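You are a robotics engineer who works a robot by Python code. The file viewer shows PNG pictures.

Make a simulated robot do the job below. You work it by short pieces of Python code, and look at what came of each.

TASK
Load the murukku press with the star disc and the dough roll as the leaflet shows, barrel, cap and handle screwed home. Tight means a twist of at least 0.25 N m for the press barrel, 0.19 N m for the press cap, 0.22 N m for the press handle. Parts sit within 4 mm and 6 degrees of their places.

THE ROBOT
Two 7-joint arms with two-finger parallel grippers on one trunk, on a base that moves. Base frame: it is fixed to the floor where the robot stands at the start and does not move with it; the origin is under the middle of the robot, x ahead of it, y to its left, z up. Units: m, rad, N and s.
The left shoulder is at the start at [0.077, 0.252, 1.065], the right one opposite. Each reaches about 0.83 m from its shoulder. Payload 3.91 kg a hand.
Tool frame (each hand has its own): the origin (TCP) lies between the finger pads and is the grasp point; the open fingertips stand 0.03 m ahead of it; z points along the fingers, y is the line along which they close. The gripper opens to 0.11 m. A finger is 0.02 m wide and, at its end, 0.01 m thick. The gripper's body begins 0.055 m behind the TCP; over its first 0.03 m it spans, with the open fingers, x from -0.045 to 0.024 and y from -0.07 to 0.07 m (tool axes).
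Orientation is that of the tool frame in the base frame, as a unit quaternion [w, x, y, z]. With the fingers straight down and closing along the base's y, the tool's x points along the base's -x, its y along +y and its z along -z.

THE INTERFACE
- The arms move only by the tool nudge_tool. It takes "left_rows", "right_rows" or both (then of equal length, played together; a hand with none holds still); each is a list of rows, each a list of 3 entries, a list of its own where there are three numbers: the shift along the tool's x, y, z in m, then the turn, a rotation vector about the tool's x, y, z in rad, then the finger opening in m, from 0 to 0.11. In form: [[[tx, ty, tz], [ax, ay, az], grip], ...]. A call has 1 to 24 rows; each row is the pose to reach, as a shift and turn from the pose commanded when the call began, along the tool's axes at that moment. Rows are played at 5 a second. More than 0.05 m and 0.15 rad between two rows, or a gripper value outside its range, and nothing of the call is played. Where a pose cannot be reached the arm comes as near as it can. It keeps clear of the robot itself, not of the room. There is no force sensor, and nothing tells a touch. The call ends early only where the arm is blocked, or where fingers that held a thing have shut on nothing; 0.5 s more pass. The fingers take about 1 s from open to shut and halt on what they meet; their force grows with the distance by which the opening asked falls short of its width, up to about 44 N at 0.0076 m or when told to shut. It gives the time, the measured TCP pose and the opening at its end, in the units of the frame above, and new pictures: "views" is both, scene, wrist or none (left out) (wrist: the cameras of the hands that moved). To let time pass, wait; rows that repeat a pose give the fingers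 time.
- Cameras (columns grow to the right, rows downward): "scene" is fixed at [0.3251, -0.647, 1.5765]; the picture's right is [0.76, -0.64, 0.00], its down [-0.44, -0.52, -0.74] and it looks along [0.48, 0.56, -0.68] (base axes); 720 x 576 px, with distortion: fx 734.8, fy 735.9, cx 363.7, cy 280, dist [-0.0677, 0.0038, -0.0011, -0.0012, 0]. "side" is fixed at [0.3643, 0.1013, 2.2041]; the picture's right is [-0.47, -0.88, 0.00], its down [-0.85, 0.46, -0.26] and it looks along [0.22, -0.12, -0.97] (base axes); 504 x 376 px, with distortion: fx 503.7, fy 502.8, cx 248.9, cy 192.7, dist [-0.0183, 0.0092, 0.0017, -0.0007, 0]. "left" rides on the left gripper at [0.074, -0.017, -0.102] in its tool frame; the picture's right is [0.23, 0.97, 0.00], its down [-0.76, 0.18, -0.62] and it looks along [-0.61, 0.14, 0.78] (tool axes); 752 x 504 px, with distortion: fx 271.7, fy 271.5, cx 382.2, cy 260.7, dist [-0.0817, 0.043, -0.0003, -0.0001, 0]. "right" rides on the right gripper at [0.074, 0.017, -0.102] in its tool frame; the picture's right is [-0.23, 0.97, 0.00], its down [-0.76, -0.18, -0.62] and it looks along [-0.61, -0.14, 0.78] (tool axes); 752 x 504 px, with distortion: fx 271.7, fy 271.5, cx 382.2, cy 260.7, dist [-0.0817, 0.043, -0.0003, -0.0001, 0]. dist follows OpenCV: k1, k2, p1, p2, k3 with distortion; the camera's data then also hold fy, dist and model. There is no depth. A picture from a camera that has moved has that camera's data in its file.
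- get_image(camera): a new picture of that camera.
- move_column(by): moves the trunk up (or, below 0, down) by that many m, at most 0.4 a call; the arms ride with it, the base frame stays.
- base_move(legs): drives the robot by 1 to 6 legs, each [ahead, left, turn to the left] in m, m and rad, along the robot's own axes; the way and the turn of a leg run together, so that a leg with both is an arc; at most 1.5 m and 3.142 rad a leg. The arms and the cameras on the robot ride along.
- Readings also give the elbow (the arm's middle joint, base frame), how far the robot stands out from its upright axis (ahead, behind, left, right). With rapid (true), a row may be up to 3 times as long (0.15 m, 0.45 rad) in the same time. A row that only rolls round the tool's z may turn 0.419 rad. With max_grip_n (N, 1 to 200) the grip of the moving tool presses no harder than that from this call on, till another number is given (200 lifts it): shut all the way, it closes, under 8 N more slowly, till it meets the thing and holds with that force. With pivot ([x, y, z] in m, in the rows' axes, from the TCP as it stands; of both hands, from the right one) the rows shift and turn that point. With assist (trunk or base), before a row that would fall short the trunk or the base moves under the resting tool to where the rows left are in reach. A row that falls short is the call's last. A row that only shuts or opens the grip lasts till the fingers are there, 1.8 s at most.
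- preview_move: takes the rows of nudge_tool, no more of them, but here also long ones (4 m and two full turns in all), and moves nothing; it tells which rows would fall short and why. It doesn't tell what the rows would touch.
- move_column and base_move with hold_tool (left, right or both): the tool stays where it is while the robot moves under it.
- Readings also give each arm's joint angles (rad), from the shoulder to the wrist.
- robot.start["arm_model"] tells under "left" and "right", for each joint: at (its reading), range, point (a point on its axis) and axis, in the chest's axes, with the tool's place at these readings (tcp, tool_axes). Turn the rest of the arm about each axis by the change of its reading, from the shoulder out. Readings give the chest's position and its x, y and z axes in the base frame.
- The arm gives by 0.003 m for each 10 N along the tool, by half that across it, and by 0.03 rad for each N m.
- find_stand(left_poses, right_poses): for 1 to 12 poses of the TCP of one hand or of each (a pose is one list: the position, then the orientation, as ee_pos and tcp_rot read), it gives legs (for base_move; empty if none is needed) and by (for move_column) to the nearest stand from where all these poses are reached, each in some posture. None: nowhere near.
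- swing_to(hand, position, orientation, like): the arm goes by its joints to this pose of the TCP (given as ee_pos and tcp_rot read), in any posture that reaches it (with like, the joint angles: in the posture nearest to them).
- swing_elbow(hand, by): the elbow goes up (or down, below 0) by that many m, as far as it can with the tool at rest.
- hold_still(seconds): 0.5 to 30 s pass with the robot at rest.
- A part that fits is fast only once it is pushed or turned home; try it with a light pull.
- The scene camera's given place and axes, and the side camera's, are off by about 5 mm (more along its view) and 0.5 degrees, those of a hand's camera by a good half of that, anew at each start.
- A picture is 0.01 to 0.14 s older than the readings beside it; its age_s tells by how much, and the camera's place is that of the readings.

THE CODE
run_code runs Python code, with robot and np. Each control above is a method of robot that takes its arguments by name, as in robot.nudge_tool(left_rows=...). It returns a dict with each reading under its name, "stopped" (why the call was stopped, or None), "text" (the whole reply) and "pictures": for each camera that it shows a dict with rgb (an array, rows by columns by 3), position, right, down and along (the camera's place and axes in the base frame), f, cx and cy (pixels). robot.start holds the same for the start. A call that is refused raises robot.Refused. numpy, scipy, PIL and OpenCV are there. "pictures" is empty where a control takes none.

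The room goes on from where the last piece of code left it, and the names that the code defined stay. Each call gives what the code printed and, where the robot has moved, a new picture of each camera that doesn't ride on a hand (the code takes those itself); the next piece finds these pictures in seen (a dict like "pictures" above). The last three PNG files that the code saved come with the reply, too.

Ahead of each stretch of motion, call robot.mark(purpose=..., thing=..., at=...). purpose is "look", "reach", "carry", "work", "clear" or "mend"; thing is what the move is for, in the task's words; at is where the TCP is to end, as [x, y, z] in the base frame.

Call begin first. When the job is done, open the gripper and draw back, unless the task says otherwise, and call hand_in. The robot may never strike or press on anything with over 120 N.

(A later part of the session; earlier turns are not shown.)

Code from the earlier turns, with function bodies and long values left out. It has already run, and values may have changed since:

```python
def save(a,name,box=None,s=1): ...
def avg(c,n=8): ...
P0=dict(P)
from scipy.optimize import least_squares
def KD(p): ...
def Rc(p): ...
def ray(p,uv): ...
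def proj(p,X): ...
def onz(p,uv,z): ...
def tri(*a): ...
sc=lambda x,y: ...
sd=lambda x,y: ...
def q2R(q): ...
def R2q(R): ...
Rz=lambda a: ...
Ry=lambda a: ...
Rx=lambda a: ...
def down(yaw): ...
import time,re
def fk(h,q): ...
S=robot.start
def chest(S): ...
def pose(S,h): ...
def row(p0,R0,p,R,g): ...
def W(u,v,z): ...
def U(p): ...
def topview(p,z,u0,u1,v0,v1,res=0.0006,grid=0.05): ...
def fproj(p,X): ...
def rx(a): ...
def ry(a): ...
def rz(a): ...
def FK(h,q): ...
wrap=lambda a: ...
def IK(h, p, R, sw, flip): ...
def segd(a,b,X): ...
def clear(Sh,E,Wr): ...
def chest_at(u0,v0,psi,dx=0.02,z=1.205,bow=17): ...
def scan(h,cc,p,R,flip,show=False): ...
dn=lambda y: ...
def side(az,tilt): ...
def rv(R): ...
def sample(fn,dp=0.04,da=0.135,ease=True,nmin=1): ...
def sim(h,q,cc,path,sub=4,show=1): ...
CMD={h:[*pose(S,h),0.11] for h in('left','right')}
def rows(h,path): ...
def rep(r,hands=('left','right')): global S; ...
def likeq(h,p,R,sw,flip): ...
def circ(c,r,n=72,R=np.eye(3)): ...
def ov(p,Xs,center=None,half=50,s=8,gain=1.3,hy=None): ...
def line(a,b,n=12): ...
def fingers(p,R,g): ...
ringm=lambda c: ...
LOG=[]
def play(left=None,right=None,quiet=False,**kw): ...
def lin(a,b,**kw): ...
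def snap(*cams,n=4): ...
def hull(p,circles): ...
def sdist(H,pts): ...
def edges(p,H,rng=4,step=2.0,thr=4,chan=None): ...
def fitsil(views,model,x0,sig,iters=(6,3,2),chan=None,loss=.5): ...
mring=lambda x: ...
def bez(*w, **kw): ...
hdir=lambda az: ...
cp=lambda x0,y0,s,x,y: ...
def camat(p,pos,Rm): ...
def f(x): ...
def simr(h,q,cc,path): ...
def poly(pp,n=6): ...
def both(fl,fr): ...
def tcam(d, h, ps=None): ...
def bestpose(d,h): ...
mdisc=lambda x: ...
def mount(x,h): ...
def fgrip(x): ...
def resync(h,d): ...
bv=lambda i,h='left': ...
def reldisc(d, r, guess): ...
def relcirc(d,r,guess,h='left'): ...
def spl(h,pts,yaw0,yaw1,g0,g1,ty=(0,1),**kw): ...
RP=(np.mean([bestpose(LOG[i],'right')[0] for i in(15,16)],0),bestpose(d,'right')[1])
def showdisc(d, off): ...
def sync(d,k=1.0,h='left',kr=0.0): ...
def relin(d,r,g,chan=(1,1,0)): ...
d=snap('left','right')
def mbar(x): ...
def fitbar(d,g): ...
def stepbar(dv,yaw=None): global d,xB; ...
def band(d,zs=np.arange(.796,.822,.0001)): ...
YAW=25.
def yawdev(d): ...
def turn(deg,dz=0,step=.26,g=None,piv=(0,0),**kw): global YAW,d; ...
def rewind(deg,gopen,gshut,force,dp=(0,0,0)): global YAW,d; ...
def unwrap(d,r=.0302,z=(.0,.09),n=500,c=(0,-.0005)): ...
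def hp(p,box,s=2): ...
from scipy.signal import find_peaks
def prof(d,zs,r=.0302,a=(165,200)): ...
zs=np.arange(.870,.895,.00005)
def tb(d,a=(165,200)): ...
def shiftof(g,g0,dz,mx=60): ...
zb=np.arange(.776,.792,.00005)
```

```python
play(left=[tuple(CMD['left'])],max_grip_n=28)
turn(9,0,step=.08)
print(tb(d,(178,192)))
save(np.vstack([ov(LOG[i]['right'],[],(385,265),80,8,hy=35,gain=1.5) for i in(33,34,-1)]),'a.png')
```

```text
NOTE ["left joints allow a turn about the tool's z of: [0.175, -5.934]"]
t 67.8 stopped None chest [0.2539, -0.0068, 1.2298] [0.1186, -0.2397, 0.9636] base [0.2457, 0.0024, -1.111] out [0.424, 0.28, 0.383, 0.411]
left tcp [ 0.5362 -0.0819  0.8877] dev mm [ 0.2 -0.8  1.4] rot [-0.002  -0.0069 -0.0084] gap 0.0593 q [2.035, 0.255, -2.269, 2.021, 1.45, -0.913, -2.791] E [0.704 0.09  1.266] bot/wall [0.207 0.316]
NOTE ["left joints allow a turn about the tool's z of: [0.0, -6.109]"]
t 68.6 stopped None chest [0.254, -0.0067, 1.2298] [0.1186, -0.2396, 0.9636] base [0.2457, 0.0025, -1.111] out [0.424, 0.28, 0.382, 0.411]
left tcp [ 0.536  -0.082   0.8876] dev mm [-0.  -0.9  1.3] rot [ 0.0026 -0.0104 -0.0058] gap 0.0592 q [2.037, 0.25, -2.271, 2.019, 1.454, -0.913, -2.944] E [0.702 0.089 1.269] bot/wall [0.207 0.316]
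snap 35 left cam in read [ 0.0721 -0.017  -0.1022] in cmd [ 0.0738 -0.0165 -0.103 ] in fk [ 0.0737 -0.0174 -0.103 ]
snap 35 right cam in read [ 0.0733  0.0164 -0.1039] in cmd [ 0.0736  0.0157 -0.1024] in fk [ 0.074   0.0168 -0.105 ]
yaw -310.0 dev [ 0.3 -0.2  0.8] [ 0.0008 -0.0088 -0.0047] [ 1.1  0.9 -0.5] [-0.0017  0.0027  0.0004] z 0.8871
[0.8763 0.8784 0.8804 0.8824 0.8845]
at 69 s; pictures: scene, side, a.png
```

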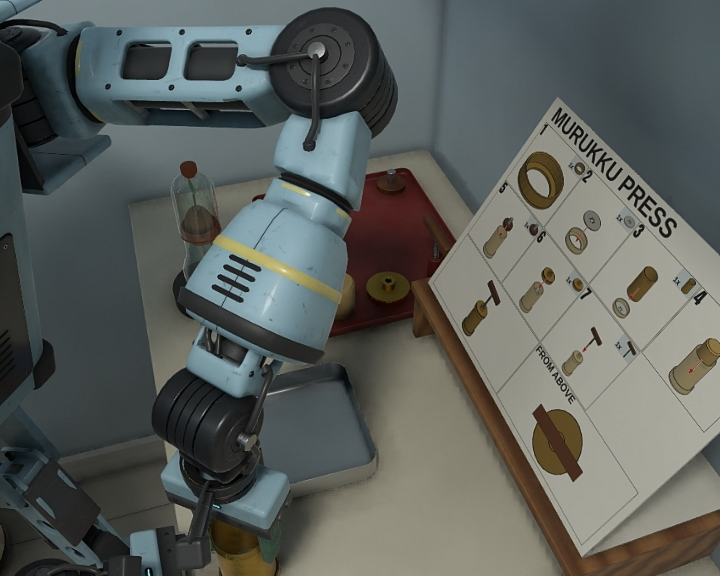

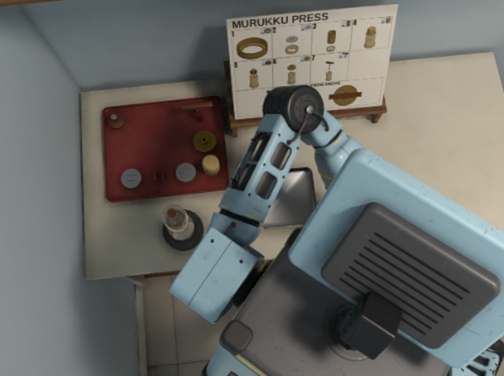

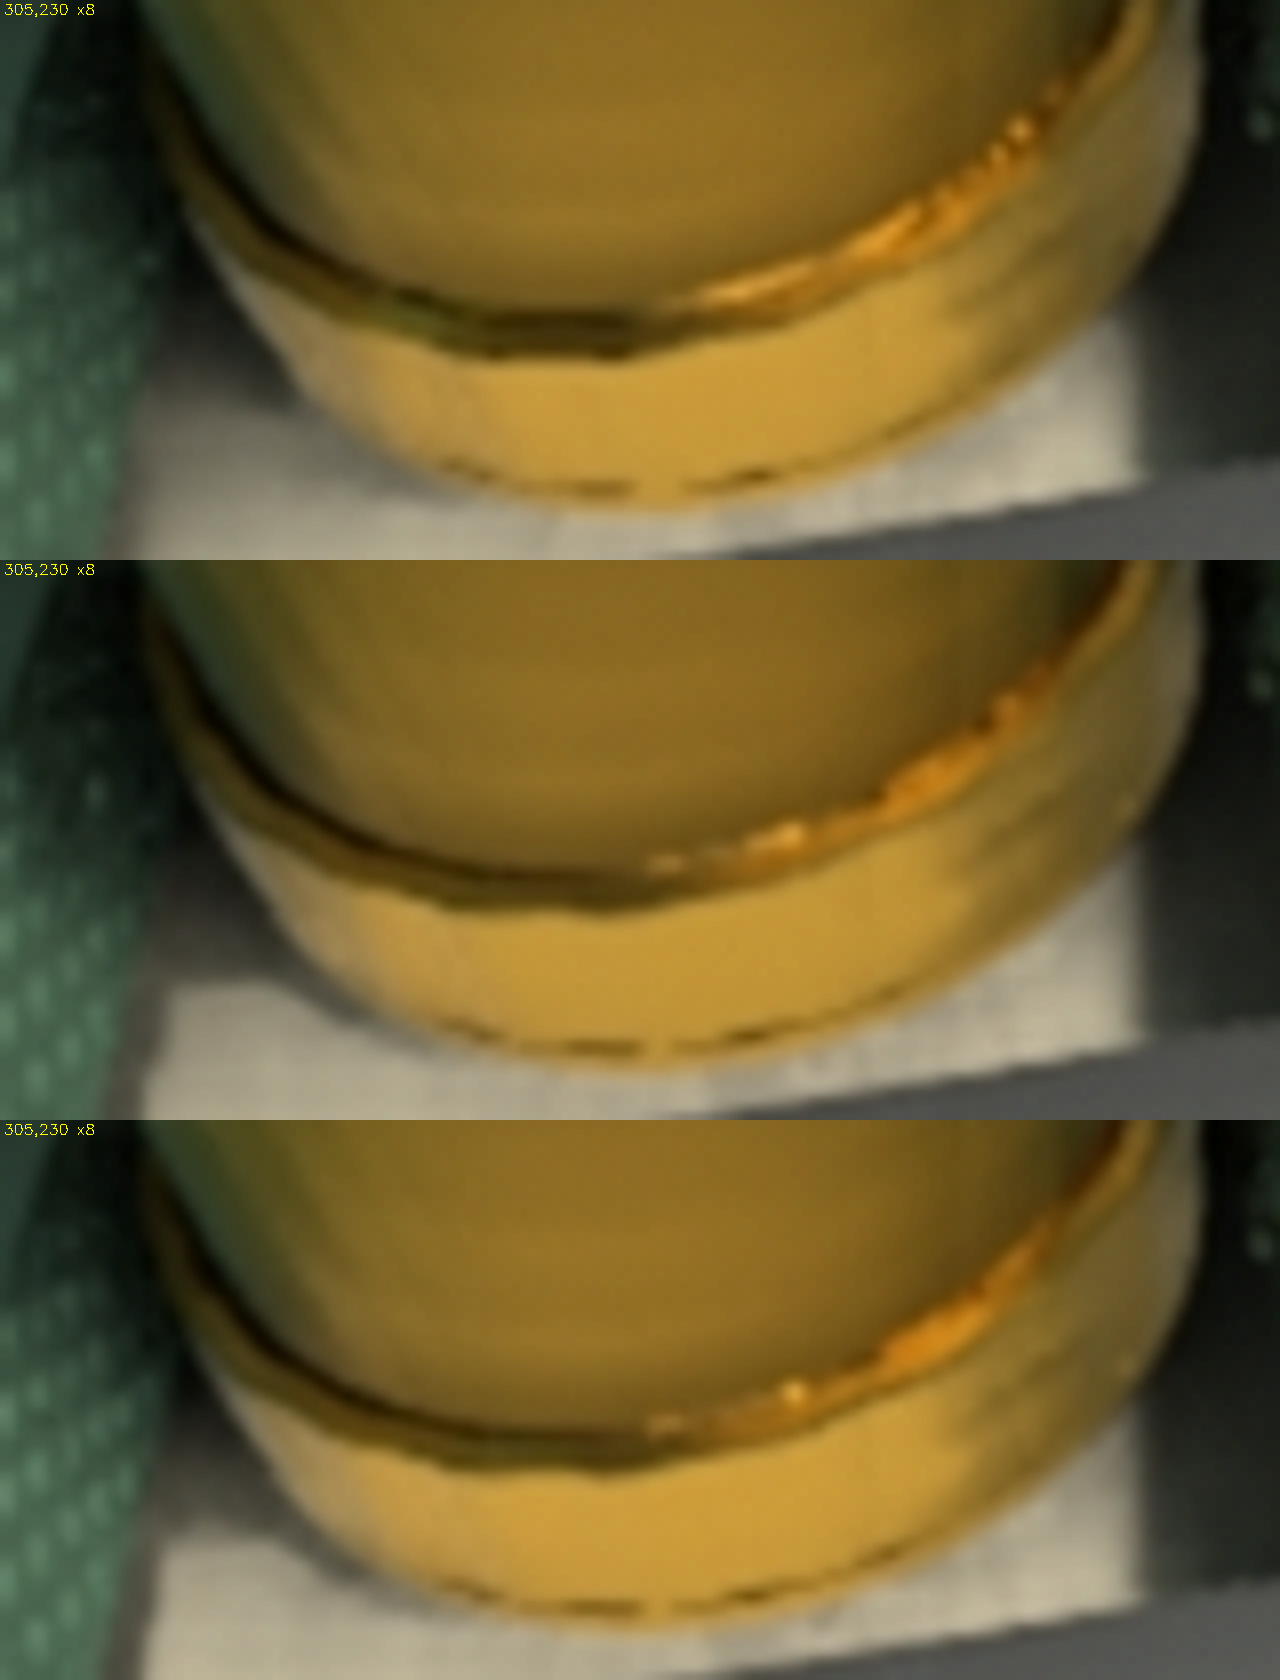

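```python
import io,contextlib
def quiet(f,*a,**k):
    b=io.StringIO()
    with contextlib.redirect_stdout(b): f(*a,**k)
    print('\n'.join(l for l in b.getvalue().split('\n') if l and not l.startswith('snap') and 'allow a turn' not in l and not(l.startswith('t ') and 'stopped None' in l)))
quiet(rewind,330,.07,.04,28);print(tb(d,(178,192)))
for k in range(3):
    quiet(turn,30,-.0002,step=.2);print(tb(d,(178,192)))
    if yawdev(d)[1][2]>.008: break
save(np.vstack([ov(LOG[i]['right'],[],(385,265),80,8,hy=35,gain=1.5) for i in(35,-2,-1)]),'a.png',None,.6)
```

```text
left tcp [ 0.5361 -0.0814  0.8861] dev mm [ 0.1 -0.3 -0.2] rot [-0.0007  0.0019 -0.0028] gap 0.0701 q [1.71, 0.433, -1.902, 2.018, 1.286, -1.279, 2.723] E [0.73  0.141 1.172] bot/wall [0.177 0.317]
open dev [ 0.1 -0.5 -0.6] [-0.0013  0.0037 -0.0026] [ 1.8 -0.1 -0.7] [ 0.001   0.0049 -0.0005]
left tcp [ 0.5361 -0.0815  0.8862] dev mm [ 0.1 -0.4 -0.1] rot [ 0.      0.     -0.0008] gap 0.0589 q [1.71, 0.431, -1.902, 2.019, 1.283, -1.281, 2.728] E [0.727 0.139 1.171] bot/wall [0.177 0.317]
shut dev [-0.5 -0.3 -0.4] [-0.0004  0.0012 -0.0013] [ 1.8 -0.  -0.8] [-0.0004  0.0031 -0.0005]
[0.8764 0.8785 0.8805 0.8825 0.8846]
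left tcp [ 0.536  -0.0809  0.887 ] dev mm [-0.   0.2  0.9] rot [ 0.004   0.0004 -0.0007] gap 0.0589 q [1.754, 0.417, -1.95, 2.021, 1.306, -1.241, 2.217] E [0.727 0.137 1.185] bot/wall [0.182 0.317]
yaw -10.0 dev [-0.1  0.2 -0.3] [ 0.0038  0.0009 -0.0013] [ 1.6 -0.2 -0.9] [ 0.002   0.0047 -0.0022] z 0.8858
[0.8763 0.8783 0.8803 0.8823 0.8844 0.8867]
left tcp [ 0.5363 -0.0802  0.8851] dev mm [ 0.3  0.9 -0.8] rot [ 0.0056 -0.0029 -0.0063] gap 0.0589 q [1.791, 0.403, -1.993, 2.021, 1.321, -1.203, 1.7] E [0.728 0.133 1.195] bot/wall [0.186 0.317]
yaw -40.0 dev [-0.2  0.8 -1.1] [ 0.0046 -0.0014 -0.0062] [ 1.4 -0.5 -1.1] [ 0.002   0.0042 -0.0033] z 0.8848
[0.8761 0.8782 0.8802 0.8821 0.8842 0.8864]
left tcp [ 0.5363 -0.0808  0.8858] dev mm [0.3 0.3 0.1] rot [ 0.0038 -0.0061  0.0275] gap 0.0584 q [1.82, 0.386, -2.03, 2.018, 1.335, -1.169, 1.218] E [0.722 0.128 1.203] bot/wall [0.189 0.317]
yaw -70.0 dev [ 0.4  0.3 -0.6] [ 0.0052 -0.0056  0.0261] [ 0.7 -2.4 -1.9] [ 0.0003 -0.0003 -0.0327] z 0.8851
[0.8761 0.8781 0.8801 0.8821 0.884 ]
at 76 s; pictures: scene, side, a.png
```

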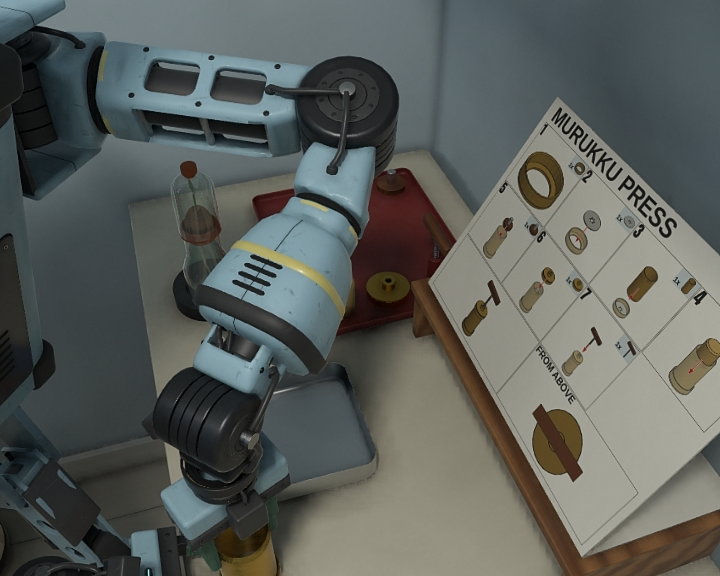

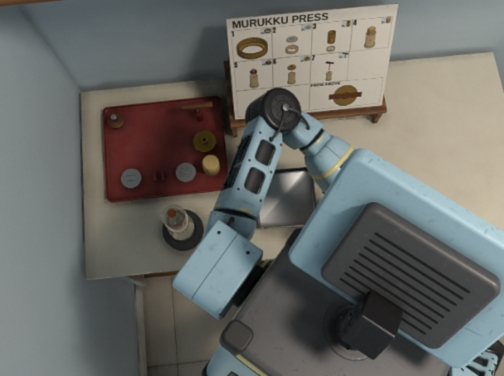

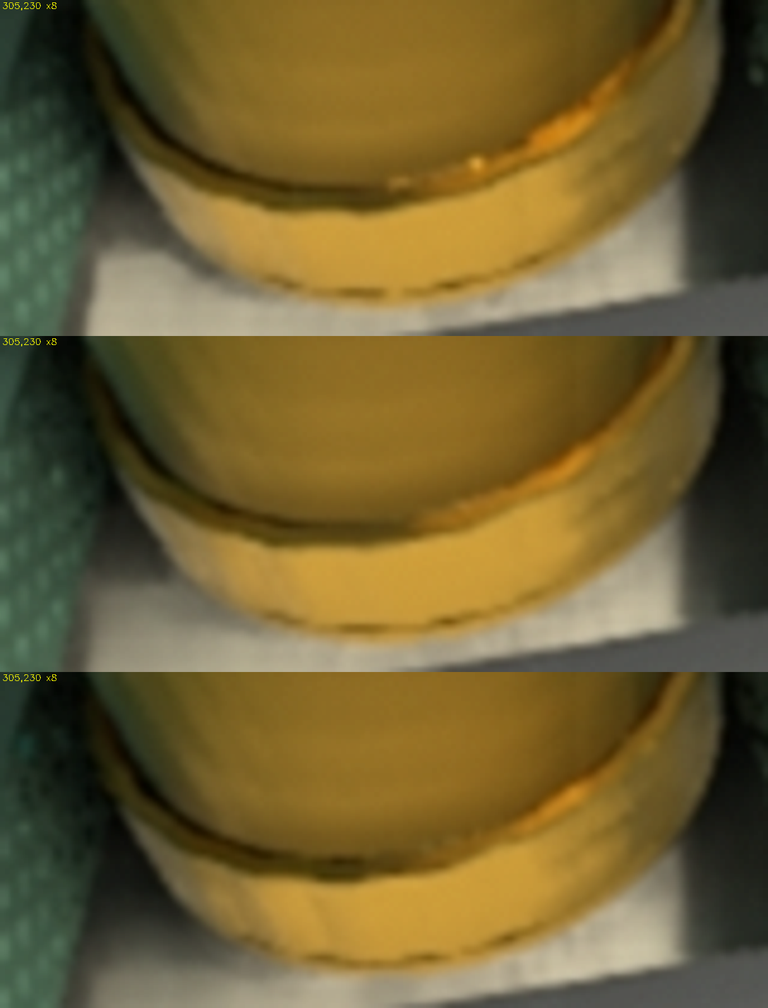

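```python
robot.mark(purpose='clear',thing='press barrel',at=W(.545,-.07,.96).tolist())
quiet(play,left=[(CMD['left'][0],CMD['left'][1],.072)])
d=snap('left','right');bp=bestpose(d,'left');x,m=relin(d,.0285,[0,0,-.003]);print(*yawdev(d));print('barrel top',x,m,U(bp[0]+bp[1]@x[:3]))
robot.mark(purpose='reach',thing='dough roll',at=W(.755,.281,.862).tolist())
def goto(path,**kw):
    q,t,E=simr('left',S['left_joint angles'],chest(S),path);print(len(path),q.round(2),t,E)
    t2=robot.preview_move(left_rows=rows('left',path[:24]))['text']
    b,w=[float(x) for x in re.findall(r'bot (\S+) wall (\S+)',t)[0]]
    assert t2.startswith('every') and b>.03 and w>.012,t2
    quiet(play,left=path,**kw)
goto(spl('left',[(.537,-.08,1.0),(.58,-.02,1.0),(.75,.27,.99),(.753,.281,.905)],YAW,-45,.072,.068,ty=(.1,.97),da=.14,dp=.045));YAW=-45
d=snap('left','scene');n=len(LOG)-1
def mdough(x): 
    e=x[5];return [circ(W(x[0],x[1],z),r) for a in np.radians([0,30,60,90]) for z,r in((x[2]+e-e*np.cos(a),x[3]-e+e*np.sin(a)),(x[2]+x[4]-e+e*np.cos(a),x[3]-e+e*np.sin(a)))]
xd,E,m=fitsil([bv(n)],mdough,[.755,.281,.785,.024,.06,.006],[.1,.1,1e-5,.01,.005,.003],iters=(10,5,2));print(xd,m,U(bestpose(d,'left')[0]))
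xd2,E,m=fitsil([P0['scene']],mdough,[.756,.288,.785,.024,.06,.006],[.1,.1,1e-5,.01,.05,.003],iters=(6,3,2));print(xd2,m)
save(np.hstack([ov(bv(n),mdough(xd),None,80,5,gain=1.4),ov(P0['scene'],mdough(xd2),None,40,10,gain=1.4)]),'a.png')
```

```text
left tcp [ 0.535  -0.0806  0.886 ] dev mm [-1.   0.5  0.3] rot [ 0.0018 -0.0008 -0.0036] gap 0.0716 q [1.82, 0.386, -2.028, 2.019, 1.337, -1.164, 1.192] E [0.722 0.128 1.203] bot/wall [0.189 0.317]
snap 41 left cam in read [ 0.0728 -0.0176 -0.1026] in cmd [ 0.0736 -0.0183 -0.103 ] in fk [ 0.0734 -0.0177 -0.1036]
snap 41 right cam in read [ 0.0735  0.0172 -0.1027] in cmd [ 0.0732  0.0169 -0.1003] in fk [ 0.0753  0.0164 -0.1034]
[-1.2  0.2 -0.1] [ 0.0024  0.0009 -0.0027] [ 1.8 -0.1 -2. ] [ 0.      0.0058 -0.0006]
barrel top [ 0.0019  0.0036 -0.0036  0.0285] 0.31230878635267345 [ 0.5376 -0.0779  0.8892]
13 [ 2.07  1.78 -2.2   2.15  1.3  -1.26  0.38] bot 0.081 wall 0.059 lim 0.10 err 0.000 [0.61 0.54 1.2 ]
left tcp [0.7541 0.2786 0.907 ] dev mm [ 1.1 -2.4  2. ] rot [ 0.0016 -0.0024 -0.0045] gap 0.0686 q [2.021, 1.761, -2.159, 2.154, 1.302, -1.248, 0.386] E [0.616 0.535 1.201] bot/wall [0.084 0.061]
snap 42 left cam in read [ 0.0738 -0.0193 -0.1021] in cmd [ 0.0715 -0.0201 -0.104 ] in fk [ 0.074  -0.0191 -0.1036]
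[0.7531 0.2841 0.785  0.0245 0.0556 0.003 ] 0.17772832005936934 [0.7533 0.278  0.9063]
[0.759  0.2983 0.785  0.0238 0.0537 0.0095] 0.21856017637060177
at 80 s; pictures: scene, side, a.png
```

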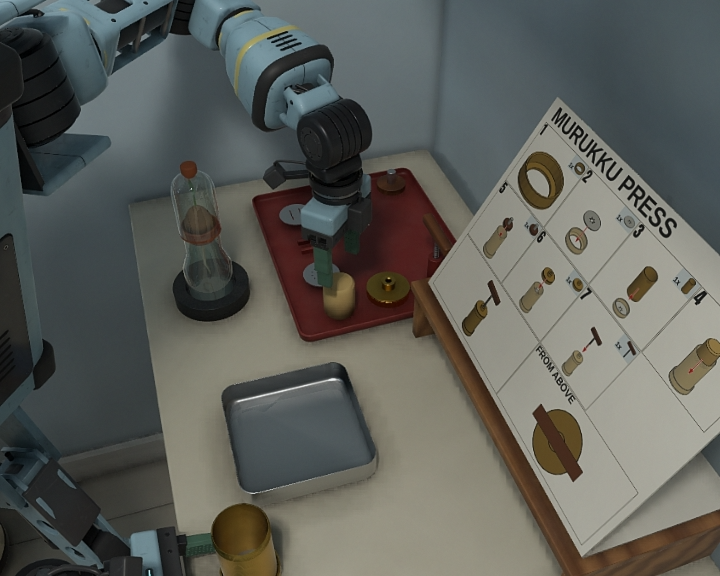

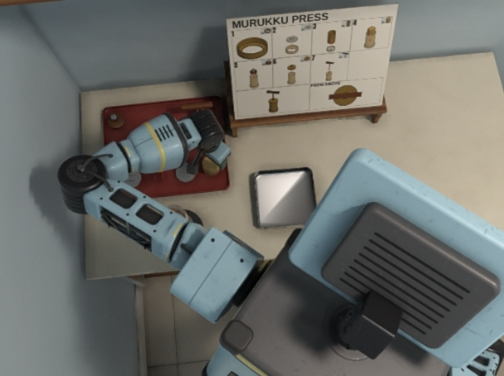

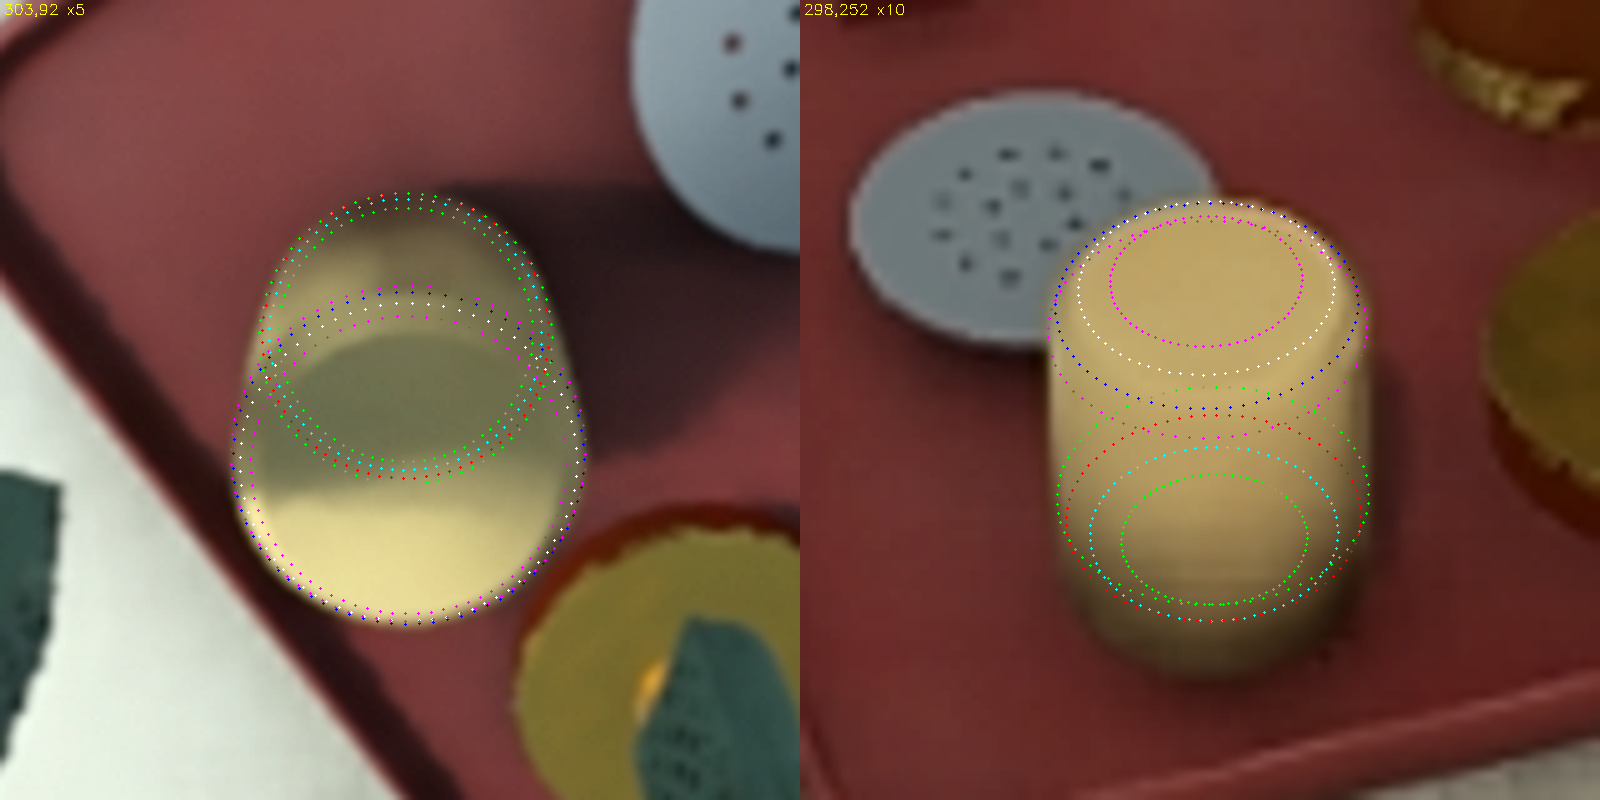

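```python
xd2,E,m=fitsil([P0['scene']],mdough,[.756,.288,.785,.0237,.064,.005],[.1,.1,1e-5,.01,.05,.002],iters=(2,1.5));print(xd2,m)
xd,E,m=fitsil([bv(n)],mdough,[.751,.285,.784,.0237,xd2[4],.005],[.1,.1,1e-5,.01,1e-5,.0005],iters=(4,3,2));print(xd,m)
pp=[cp(303,92,5,*a) for a in[(408,331),(255,480),(562,480),(408,622),(296,378),(520,380)]]
for z in(.844,.847,.85):
    Q=np.array([U(onz(bv(n),a,z))[:2] for a in pp]);r=least_squares(lambda x:np.linalg.norm(Q-x[:2],axis=1)-x[2],[.75,.28,.02]);print(z,r.x)
save(np.hstack([ov(bv(n),mdough(xd),None,80,5,gain=1.4),ov(P0['scene'],mdough(xd2),None,40,10,gain=1.4)]),'a.png')
```

```text
[0.7566 0.2894 0.785  0.0235 0.0601 0.0062] 0.18251877398263616
[0.7526 0.2844 0.784  0.0243 0.0601 0.0054] 0.20700502793852138
0.844 [0.7533 0.2839 0.0208]
0.847 [0.7521 0.2846 0.0204]
0.85 [0.751  0.2853 0.02  ]
at 80 s; pictures: a.png
```

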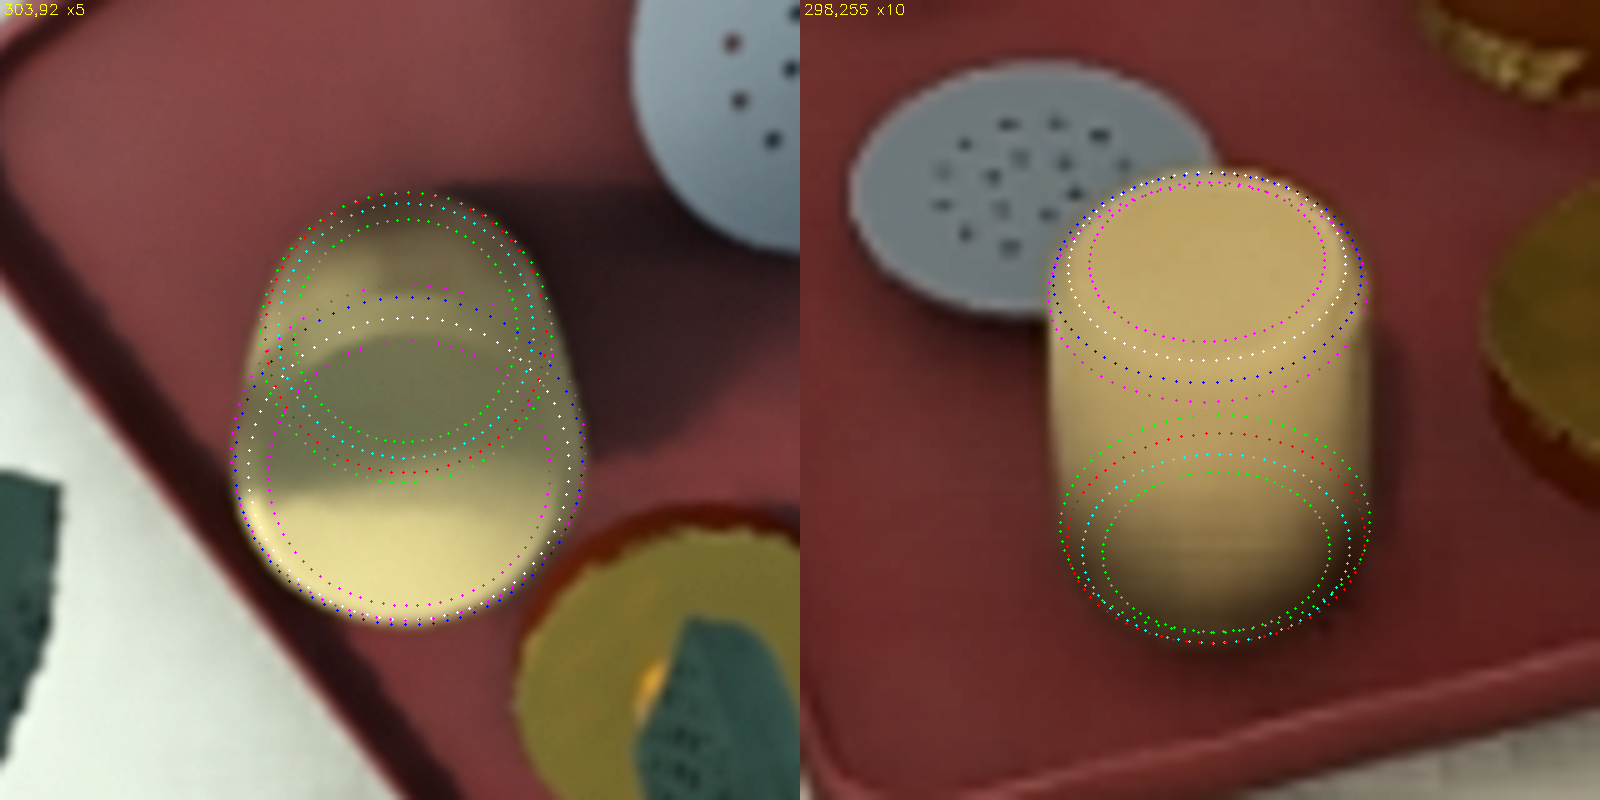

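```python
sync(d,.8);p=W(.7525,.2844,.858)
goto(bez(CMD['left'],(p+[0,0,.025],dn(-45),.066),(p,dn(-45),.062),dp=.02))
d=snap('left');bp=bestpose(d,'left');n=len(LOG)-1
x,E,m=fitsil([bv(n)],mdough,xd,[.1,.1,1e-5,.01,1e-5,.0005],iters=(6,3,2));off=bp[1].T@(W(x[0],x[1],.845)-bp[0]);print(x,m,off)
assert np.abs(off[:2]).max()<.004
p=CMD['left'][0]+dn(-45)@[off[0]*.8,off[1]*.8,0]
quiet(play,left=[(p,dn(-45),.056),(p,dn(-45),.035)],max_grip_n=9)
d=snap('left');n=len(LOG)-1;DG=bestpose(d,'left');print(U(DG[0]))
save(ov(bv(n),mdough(x),None,100,4,gain=1.4),'a.png')
```

```text
4 [ 1.96  1.7  -2.27  2.08  1.24 -1.08  0.42] bot 0.070 wall 0.062 lim 0.29 err 0.000 [0.63 0.52 1.2 ]
left tcp [0.7519 0.2854 0.8579] dev mm [-0.6  1.  -0.1] rot [ 0.0012 -0.0043 -0.0045] gap 0.0628 q [1.831, 1.688, -2.159, 2.08, 1.244, -1.054, 0.419] E [0.633 0.522 1.206] bot/wall [0.071 0.074]
snap 43 left cam in read [ 0.073  -0.0171 -0.1033] in cmd [ 0.0744 -0.0169 -0.103 ] in fk [ 0.0732 -0.0191 -0.1042]
[0.7529 0.2837 0.784  0.0243 0.0601 0.0051] 0.2585149419943491 [-0.0018 -0.0011  0.0128]
left tcp [0.7526 0.2842 0.8574] dev mm [-0.3  1.4 -0.6] rot [ 0.0012 -0.0043 -0.0045] gap 0.0468 q [1.829, 1.682, -2.159, 2.082, 1.243, -1.052, 0.426] E [0.63 0.52 1.21] bot/wall [0.071 0.075]
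snap 44 left cam in read [ 0.0733 -0.0181 -0.103 ] in cmd [ 0.0749 -0.0173 -0.1022] in fk [ 0.0732 -0.0183 -0.1037]
[0.7522 0.2839 0.8573]
at 83 s; pictures: scene, side, a.png
```

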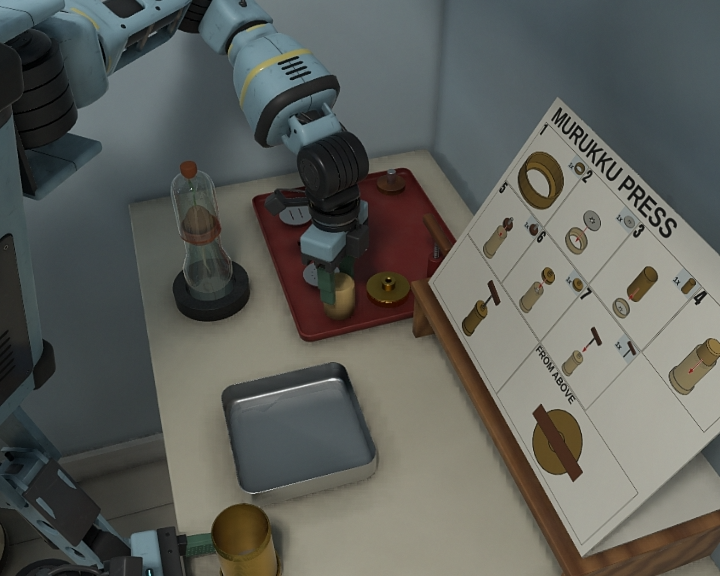

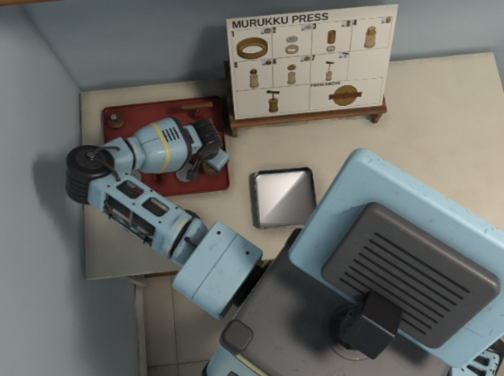

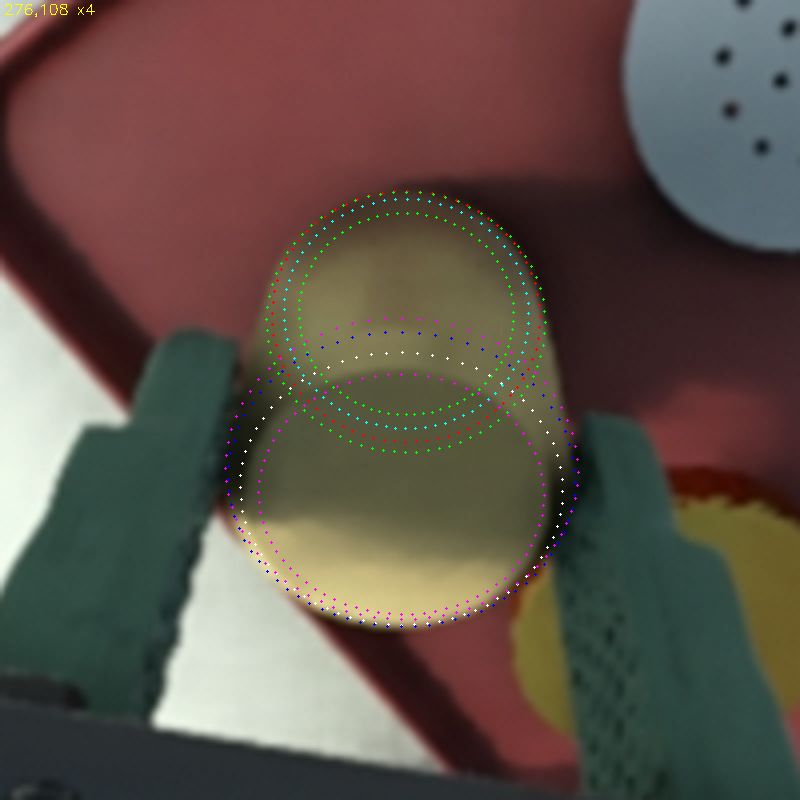

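```python
robot.mark(purpose='carry',thing='dough roll',at=W(.537,-.079,.92).tolist())
goto(spl('left',[(.753,.284,.98),(.7,.2,1.0),(.55,-.06,1.03),(.537,-.079,.974)],-45,-90,.035,.035,ty=(.1,.97),da=.14,dp=.04));YAW=-90
d=snap('left','right','scene');bp=bestpose(d,'left');n=len(LOG)-1;print(U(bp[0]),U(rv(bp[1]@dn(-90).T)))
dm=[(c-DG[0])@DG[1]@bp[1].T+bp[0] for c in mdough(x)[-2:]]
bt=[circ(W(.537,-.079,.888),.0285),circ(W(.537,-.079,.888),.0303)]
save(ov(bv(n),bt+dm,None,85,7,gain=1.2),'a.png')
save(ov(d['scene'],bt+dm,None,60,7,gain=1.4),'b.png')
```

```text
14 [ 1.89  0.47 -1.82  2.12  1.49 -1.35  0.81] bot 0.077 wall 0.062 lim 0.07 err 0.000 [0.73 0.15 1.23]
left tcp [ 0.5341 -0.0771  0.9737] dev mm [-2.9  1.9 -0.3] rot [ 0.0039  0.0022 -0.0065] gap 0.0468 q [1.88, 0.466, -1.808, 2.128, 1.484, -1.368, 0.819] E [0.733 0.15  1.226] bot/wall [0.19  0.317]
snap 45 left cam in read [ 0.0743 -0.0176 -0.1024] in cmd [ 0.0759 -0.0198 -0.1024] in fk [ 0.0738 -0.0176 -0.1038]
snap 45 right cam in read [ 0.0734  0.0163 -0.1035] in cmd [ 0.0732  0.017  -0.0998] in fk [ 0.0743  0.0161 -0.1035]
[ 0.5339 -0.0766  0.9731] [ 0.0048  0.0024 -0.0063]
at 86 s; pictures: scene, side, a.png, b.png
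```

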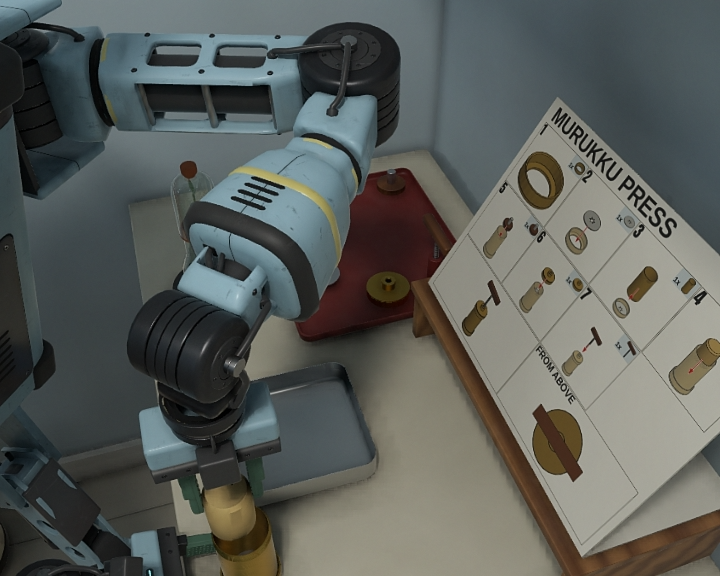

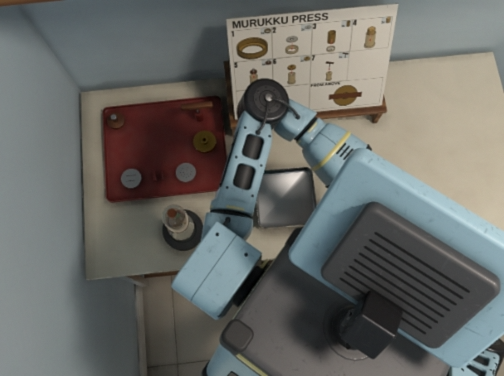

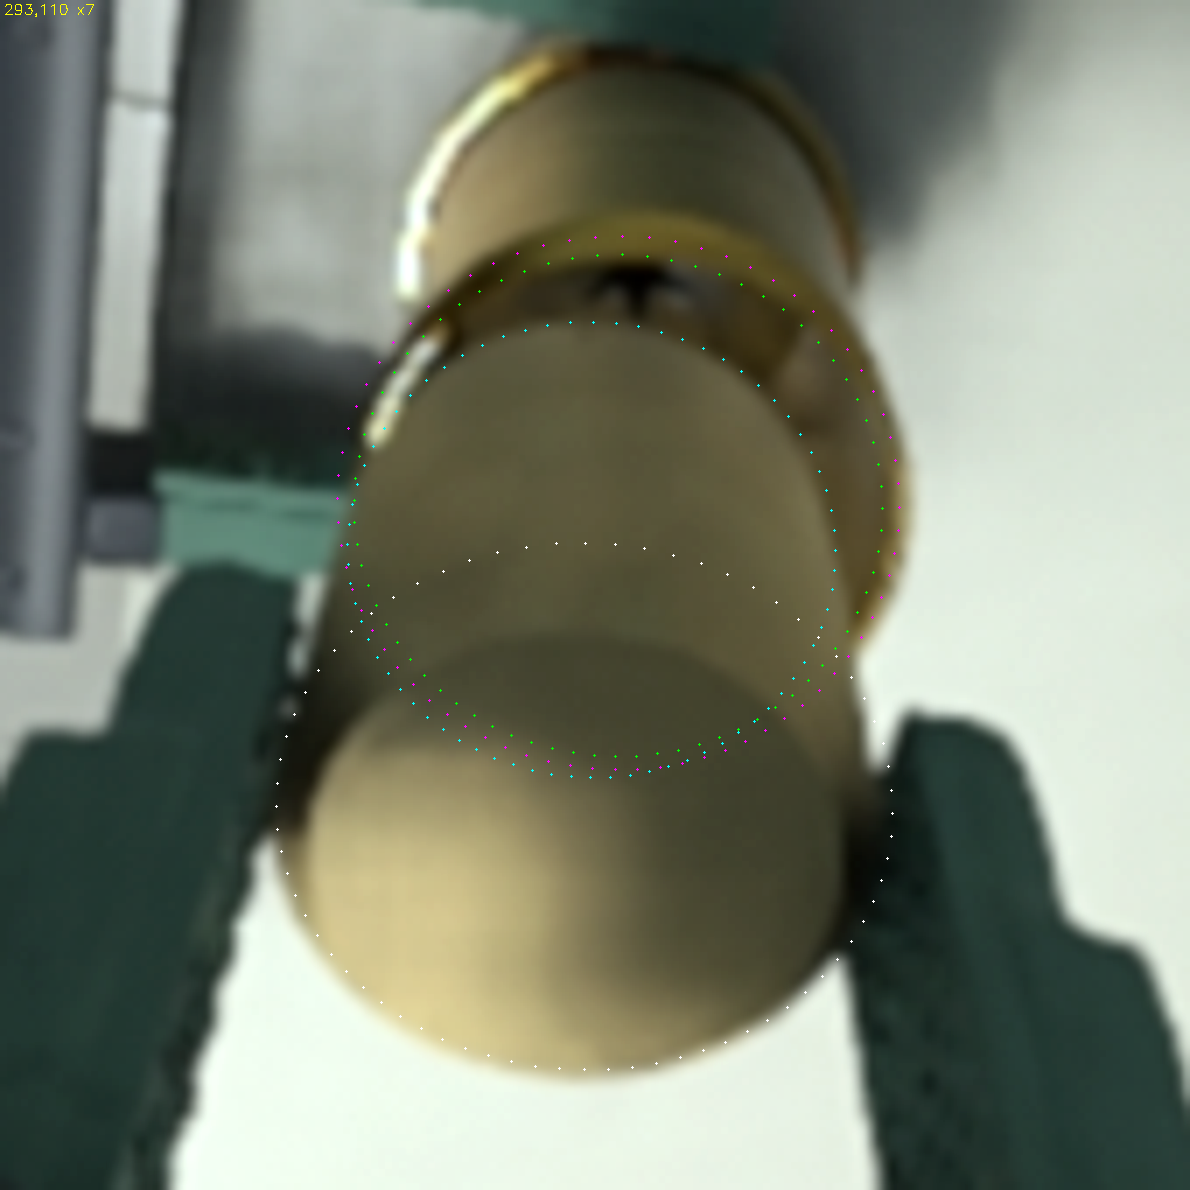

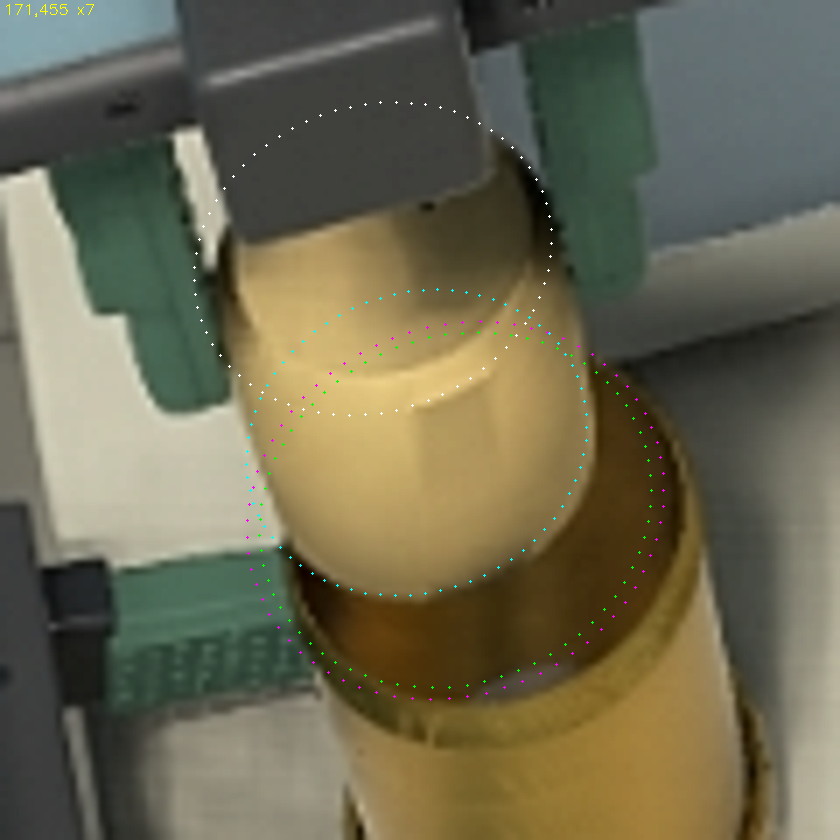

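```python
sync(d,.7);p=W(.5387,-.0797,.920)
goto([(W(.538,-.079,.970),dn(-90),.035),(W(.5387,-.0797,.962),dn(-90),.035)]+lin((W(.5387,-.0797,.962),dn(-90),.035),(p,dn(-90),.035),dp=.014))
d=snap('left','right','scene');bp=bestpose(d,'left');n=len(LOG)-1;print(U(bp[0]),U(rv(bp[1]@dn(-90).T)))
bt=[circ(W(.5387,-.0797,.888),.0285),circ(W(.5387,-.0797,.888),.0303)]
save(np.hstack([ov(bv(n),bt,None,85,5,gain=1.2),ov(d['scene'],bt,None,85,5,gain=1.4)]),'a.png')
save(ov(d['right'],[],(320,45),160,4,hy=45),'b.png')
```

```text
7 [ 1.79  0.45 -1.88  2.07  1.36 -1.3   0.81] bot 0.183 wall 0.317 lim 0.40 err 0.000 [0.73 0.14 1.2 ]
left tcp [ 0.5408 -0.0792  0.9198] dev mm [ 2.1  0.5 -0.2] rot [ 0.0039  0.0022 -0.0048] gap 0.0468 q [1.796, 0.452, -1.89, 2.061, 1.368, -1.293, 0.798] E [0.732 0.141 1.198] bot/wall [0.183 0.317]
snap 46 left cam in read [ 0.0732 -0.0176 -0.1012] in cmd [ 0.0734 -0.015  -0.1013] in fk [ 0.0738 -0.0183 -0.1028]
snap 46 right cam in read [ 0.0733  0.016  -0.1036] in cmd [ 0.0731  0.0168 -0.0998] in fk [ 0.0743  0.0165 -0.1032]
[ 0.5408 -0.0795  0.9188] [ 0.0037  0.0028 -0.0044]
at 88 s; pictures: scene, side, a.png, b.png
```

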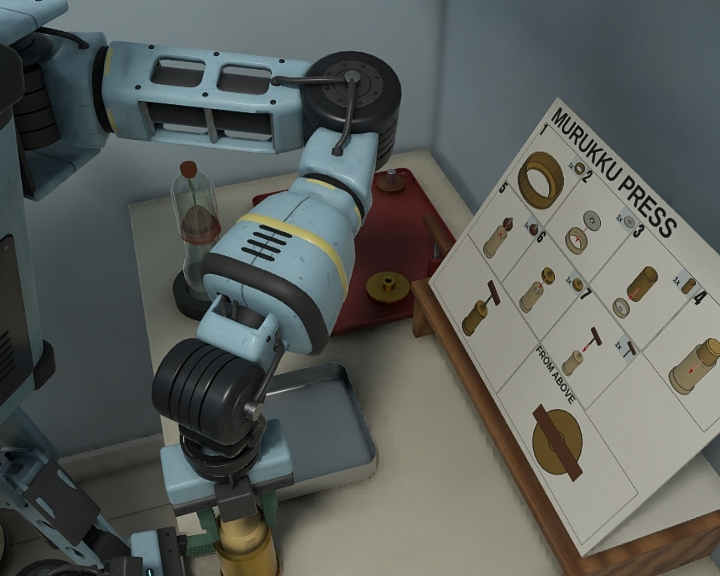

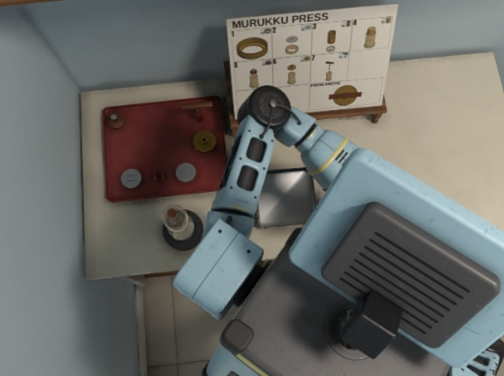

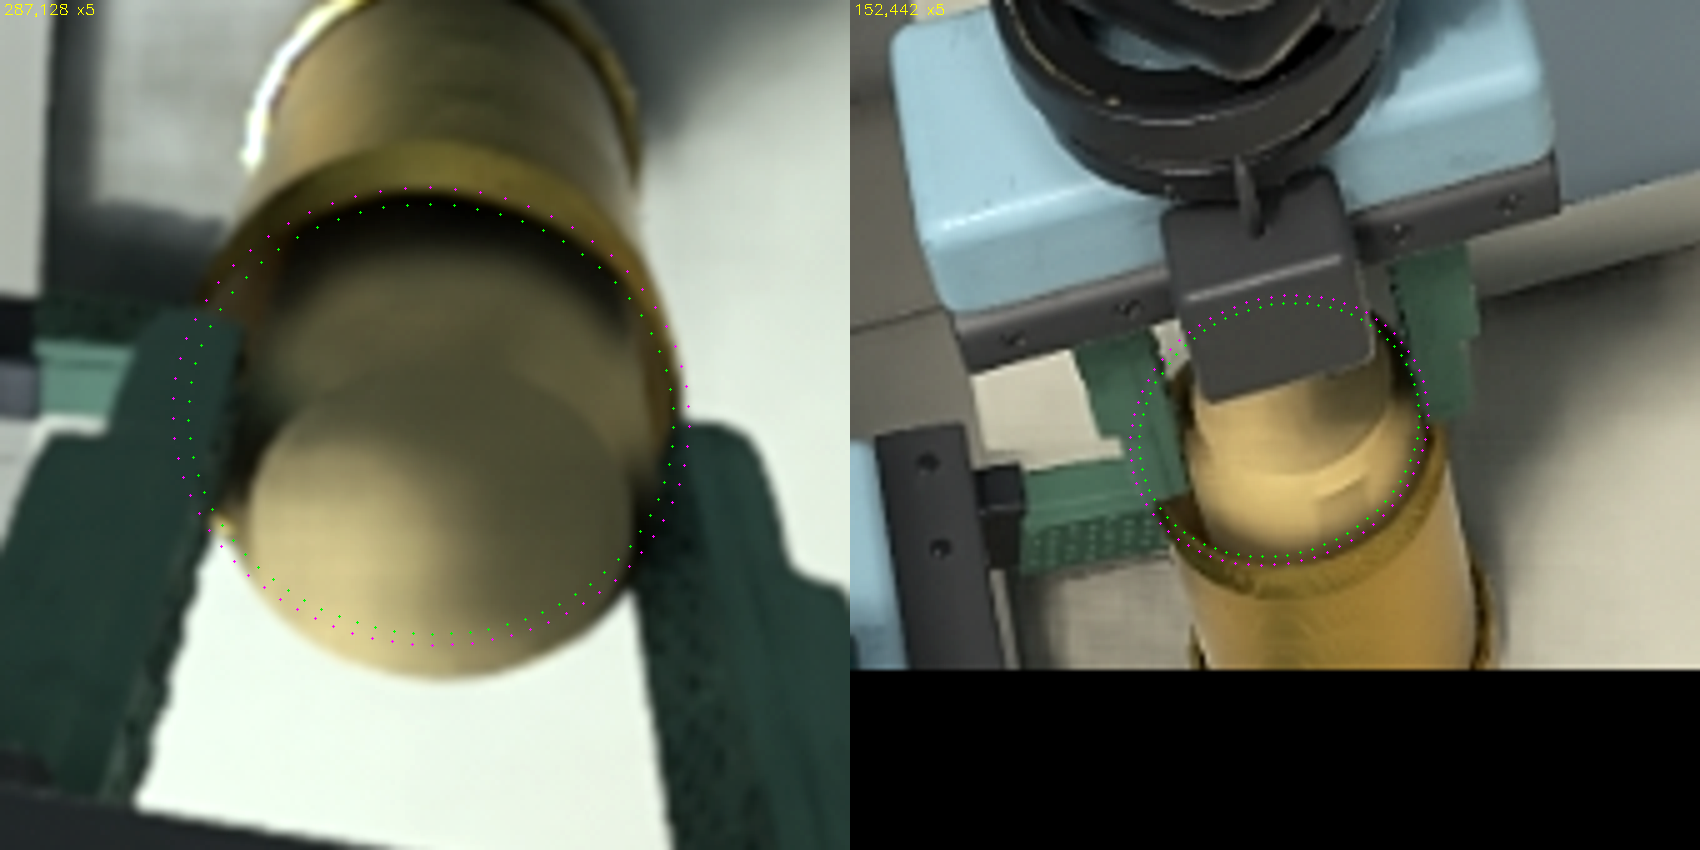

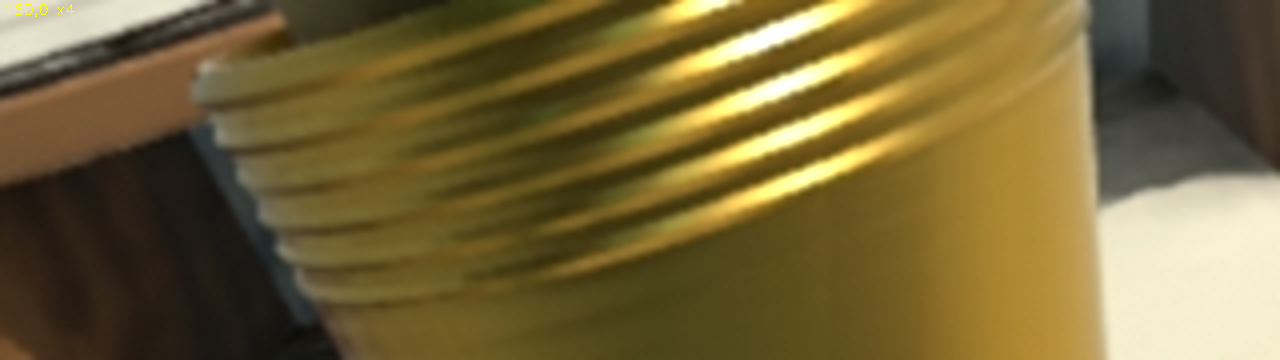

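```python
p=CMD['left'][0]+W(-.0018,.0005,0)
quiet(play,left=[(p,dn(-90),.035),(p,dn(-90),.035),(p,dn(-90),.058)])
d=snap('left','scene');bp=bestpose(d,'left');n=len(LOG)-1;print(U(bp[0]))
x_,m=relin(d,.0285,[0,0,.031]);c=bp[0]+bp[1]@x_[:3];print(x_,m,U(c))
save(ov(bv(n),[circ(c,.0285),circ(c-[0,0,.04],.0205)],None,85,6,gain=1.7),'a.png')
```

```text
left tcp [ 0.5395 -0.0779  0.9195] dev mm [ 2.6  1.3 -0.5] rot [ 0.0039  0.0022 -0.0048] gap 0.058 q [1.794, 0.449, -1.89, 2.066, 1.365, -1.293, 0.805] E [0.732 0.141 1.198] bot/wall [0.183 0.317]
snap 47 left cam in read [ 0.0724 -0.0186 -0.1023] in cmd [ 0.0734 -0.0154 -0.1021] in fk [ 0.0736 -0.0181 -0.1039]
[ 0.5386 -0.0788  0.919 ]
[0.002  0.0005 0.0283 0.0285] 0.21061069839370816 [ 0.5391 -0.0767  0.8906]
at 89 s; pictures: scene, side, a.png
```

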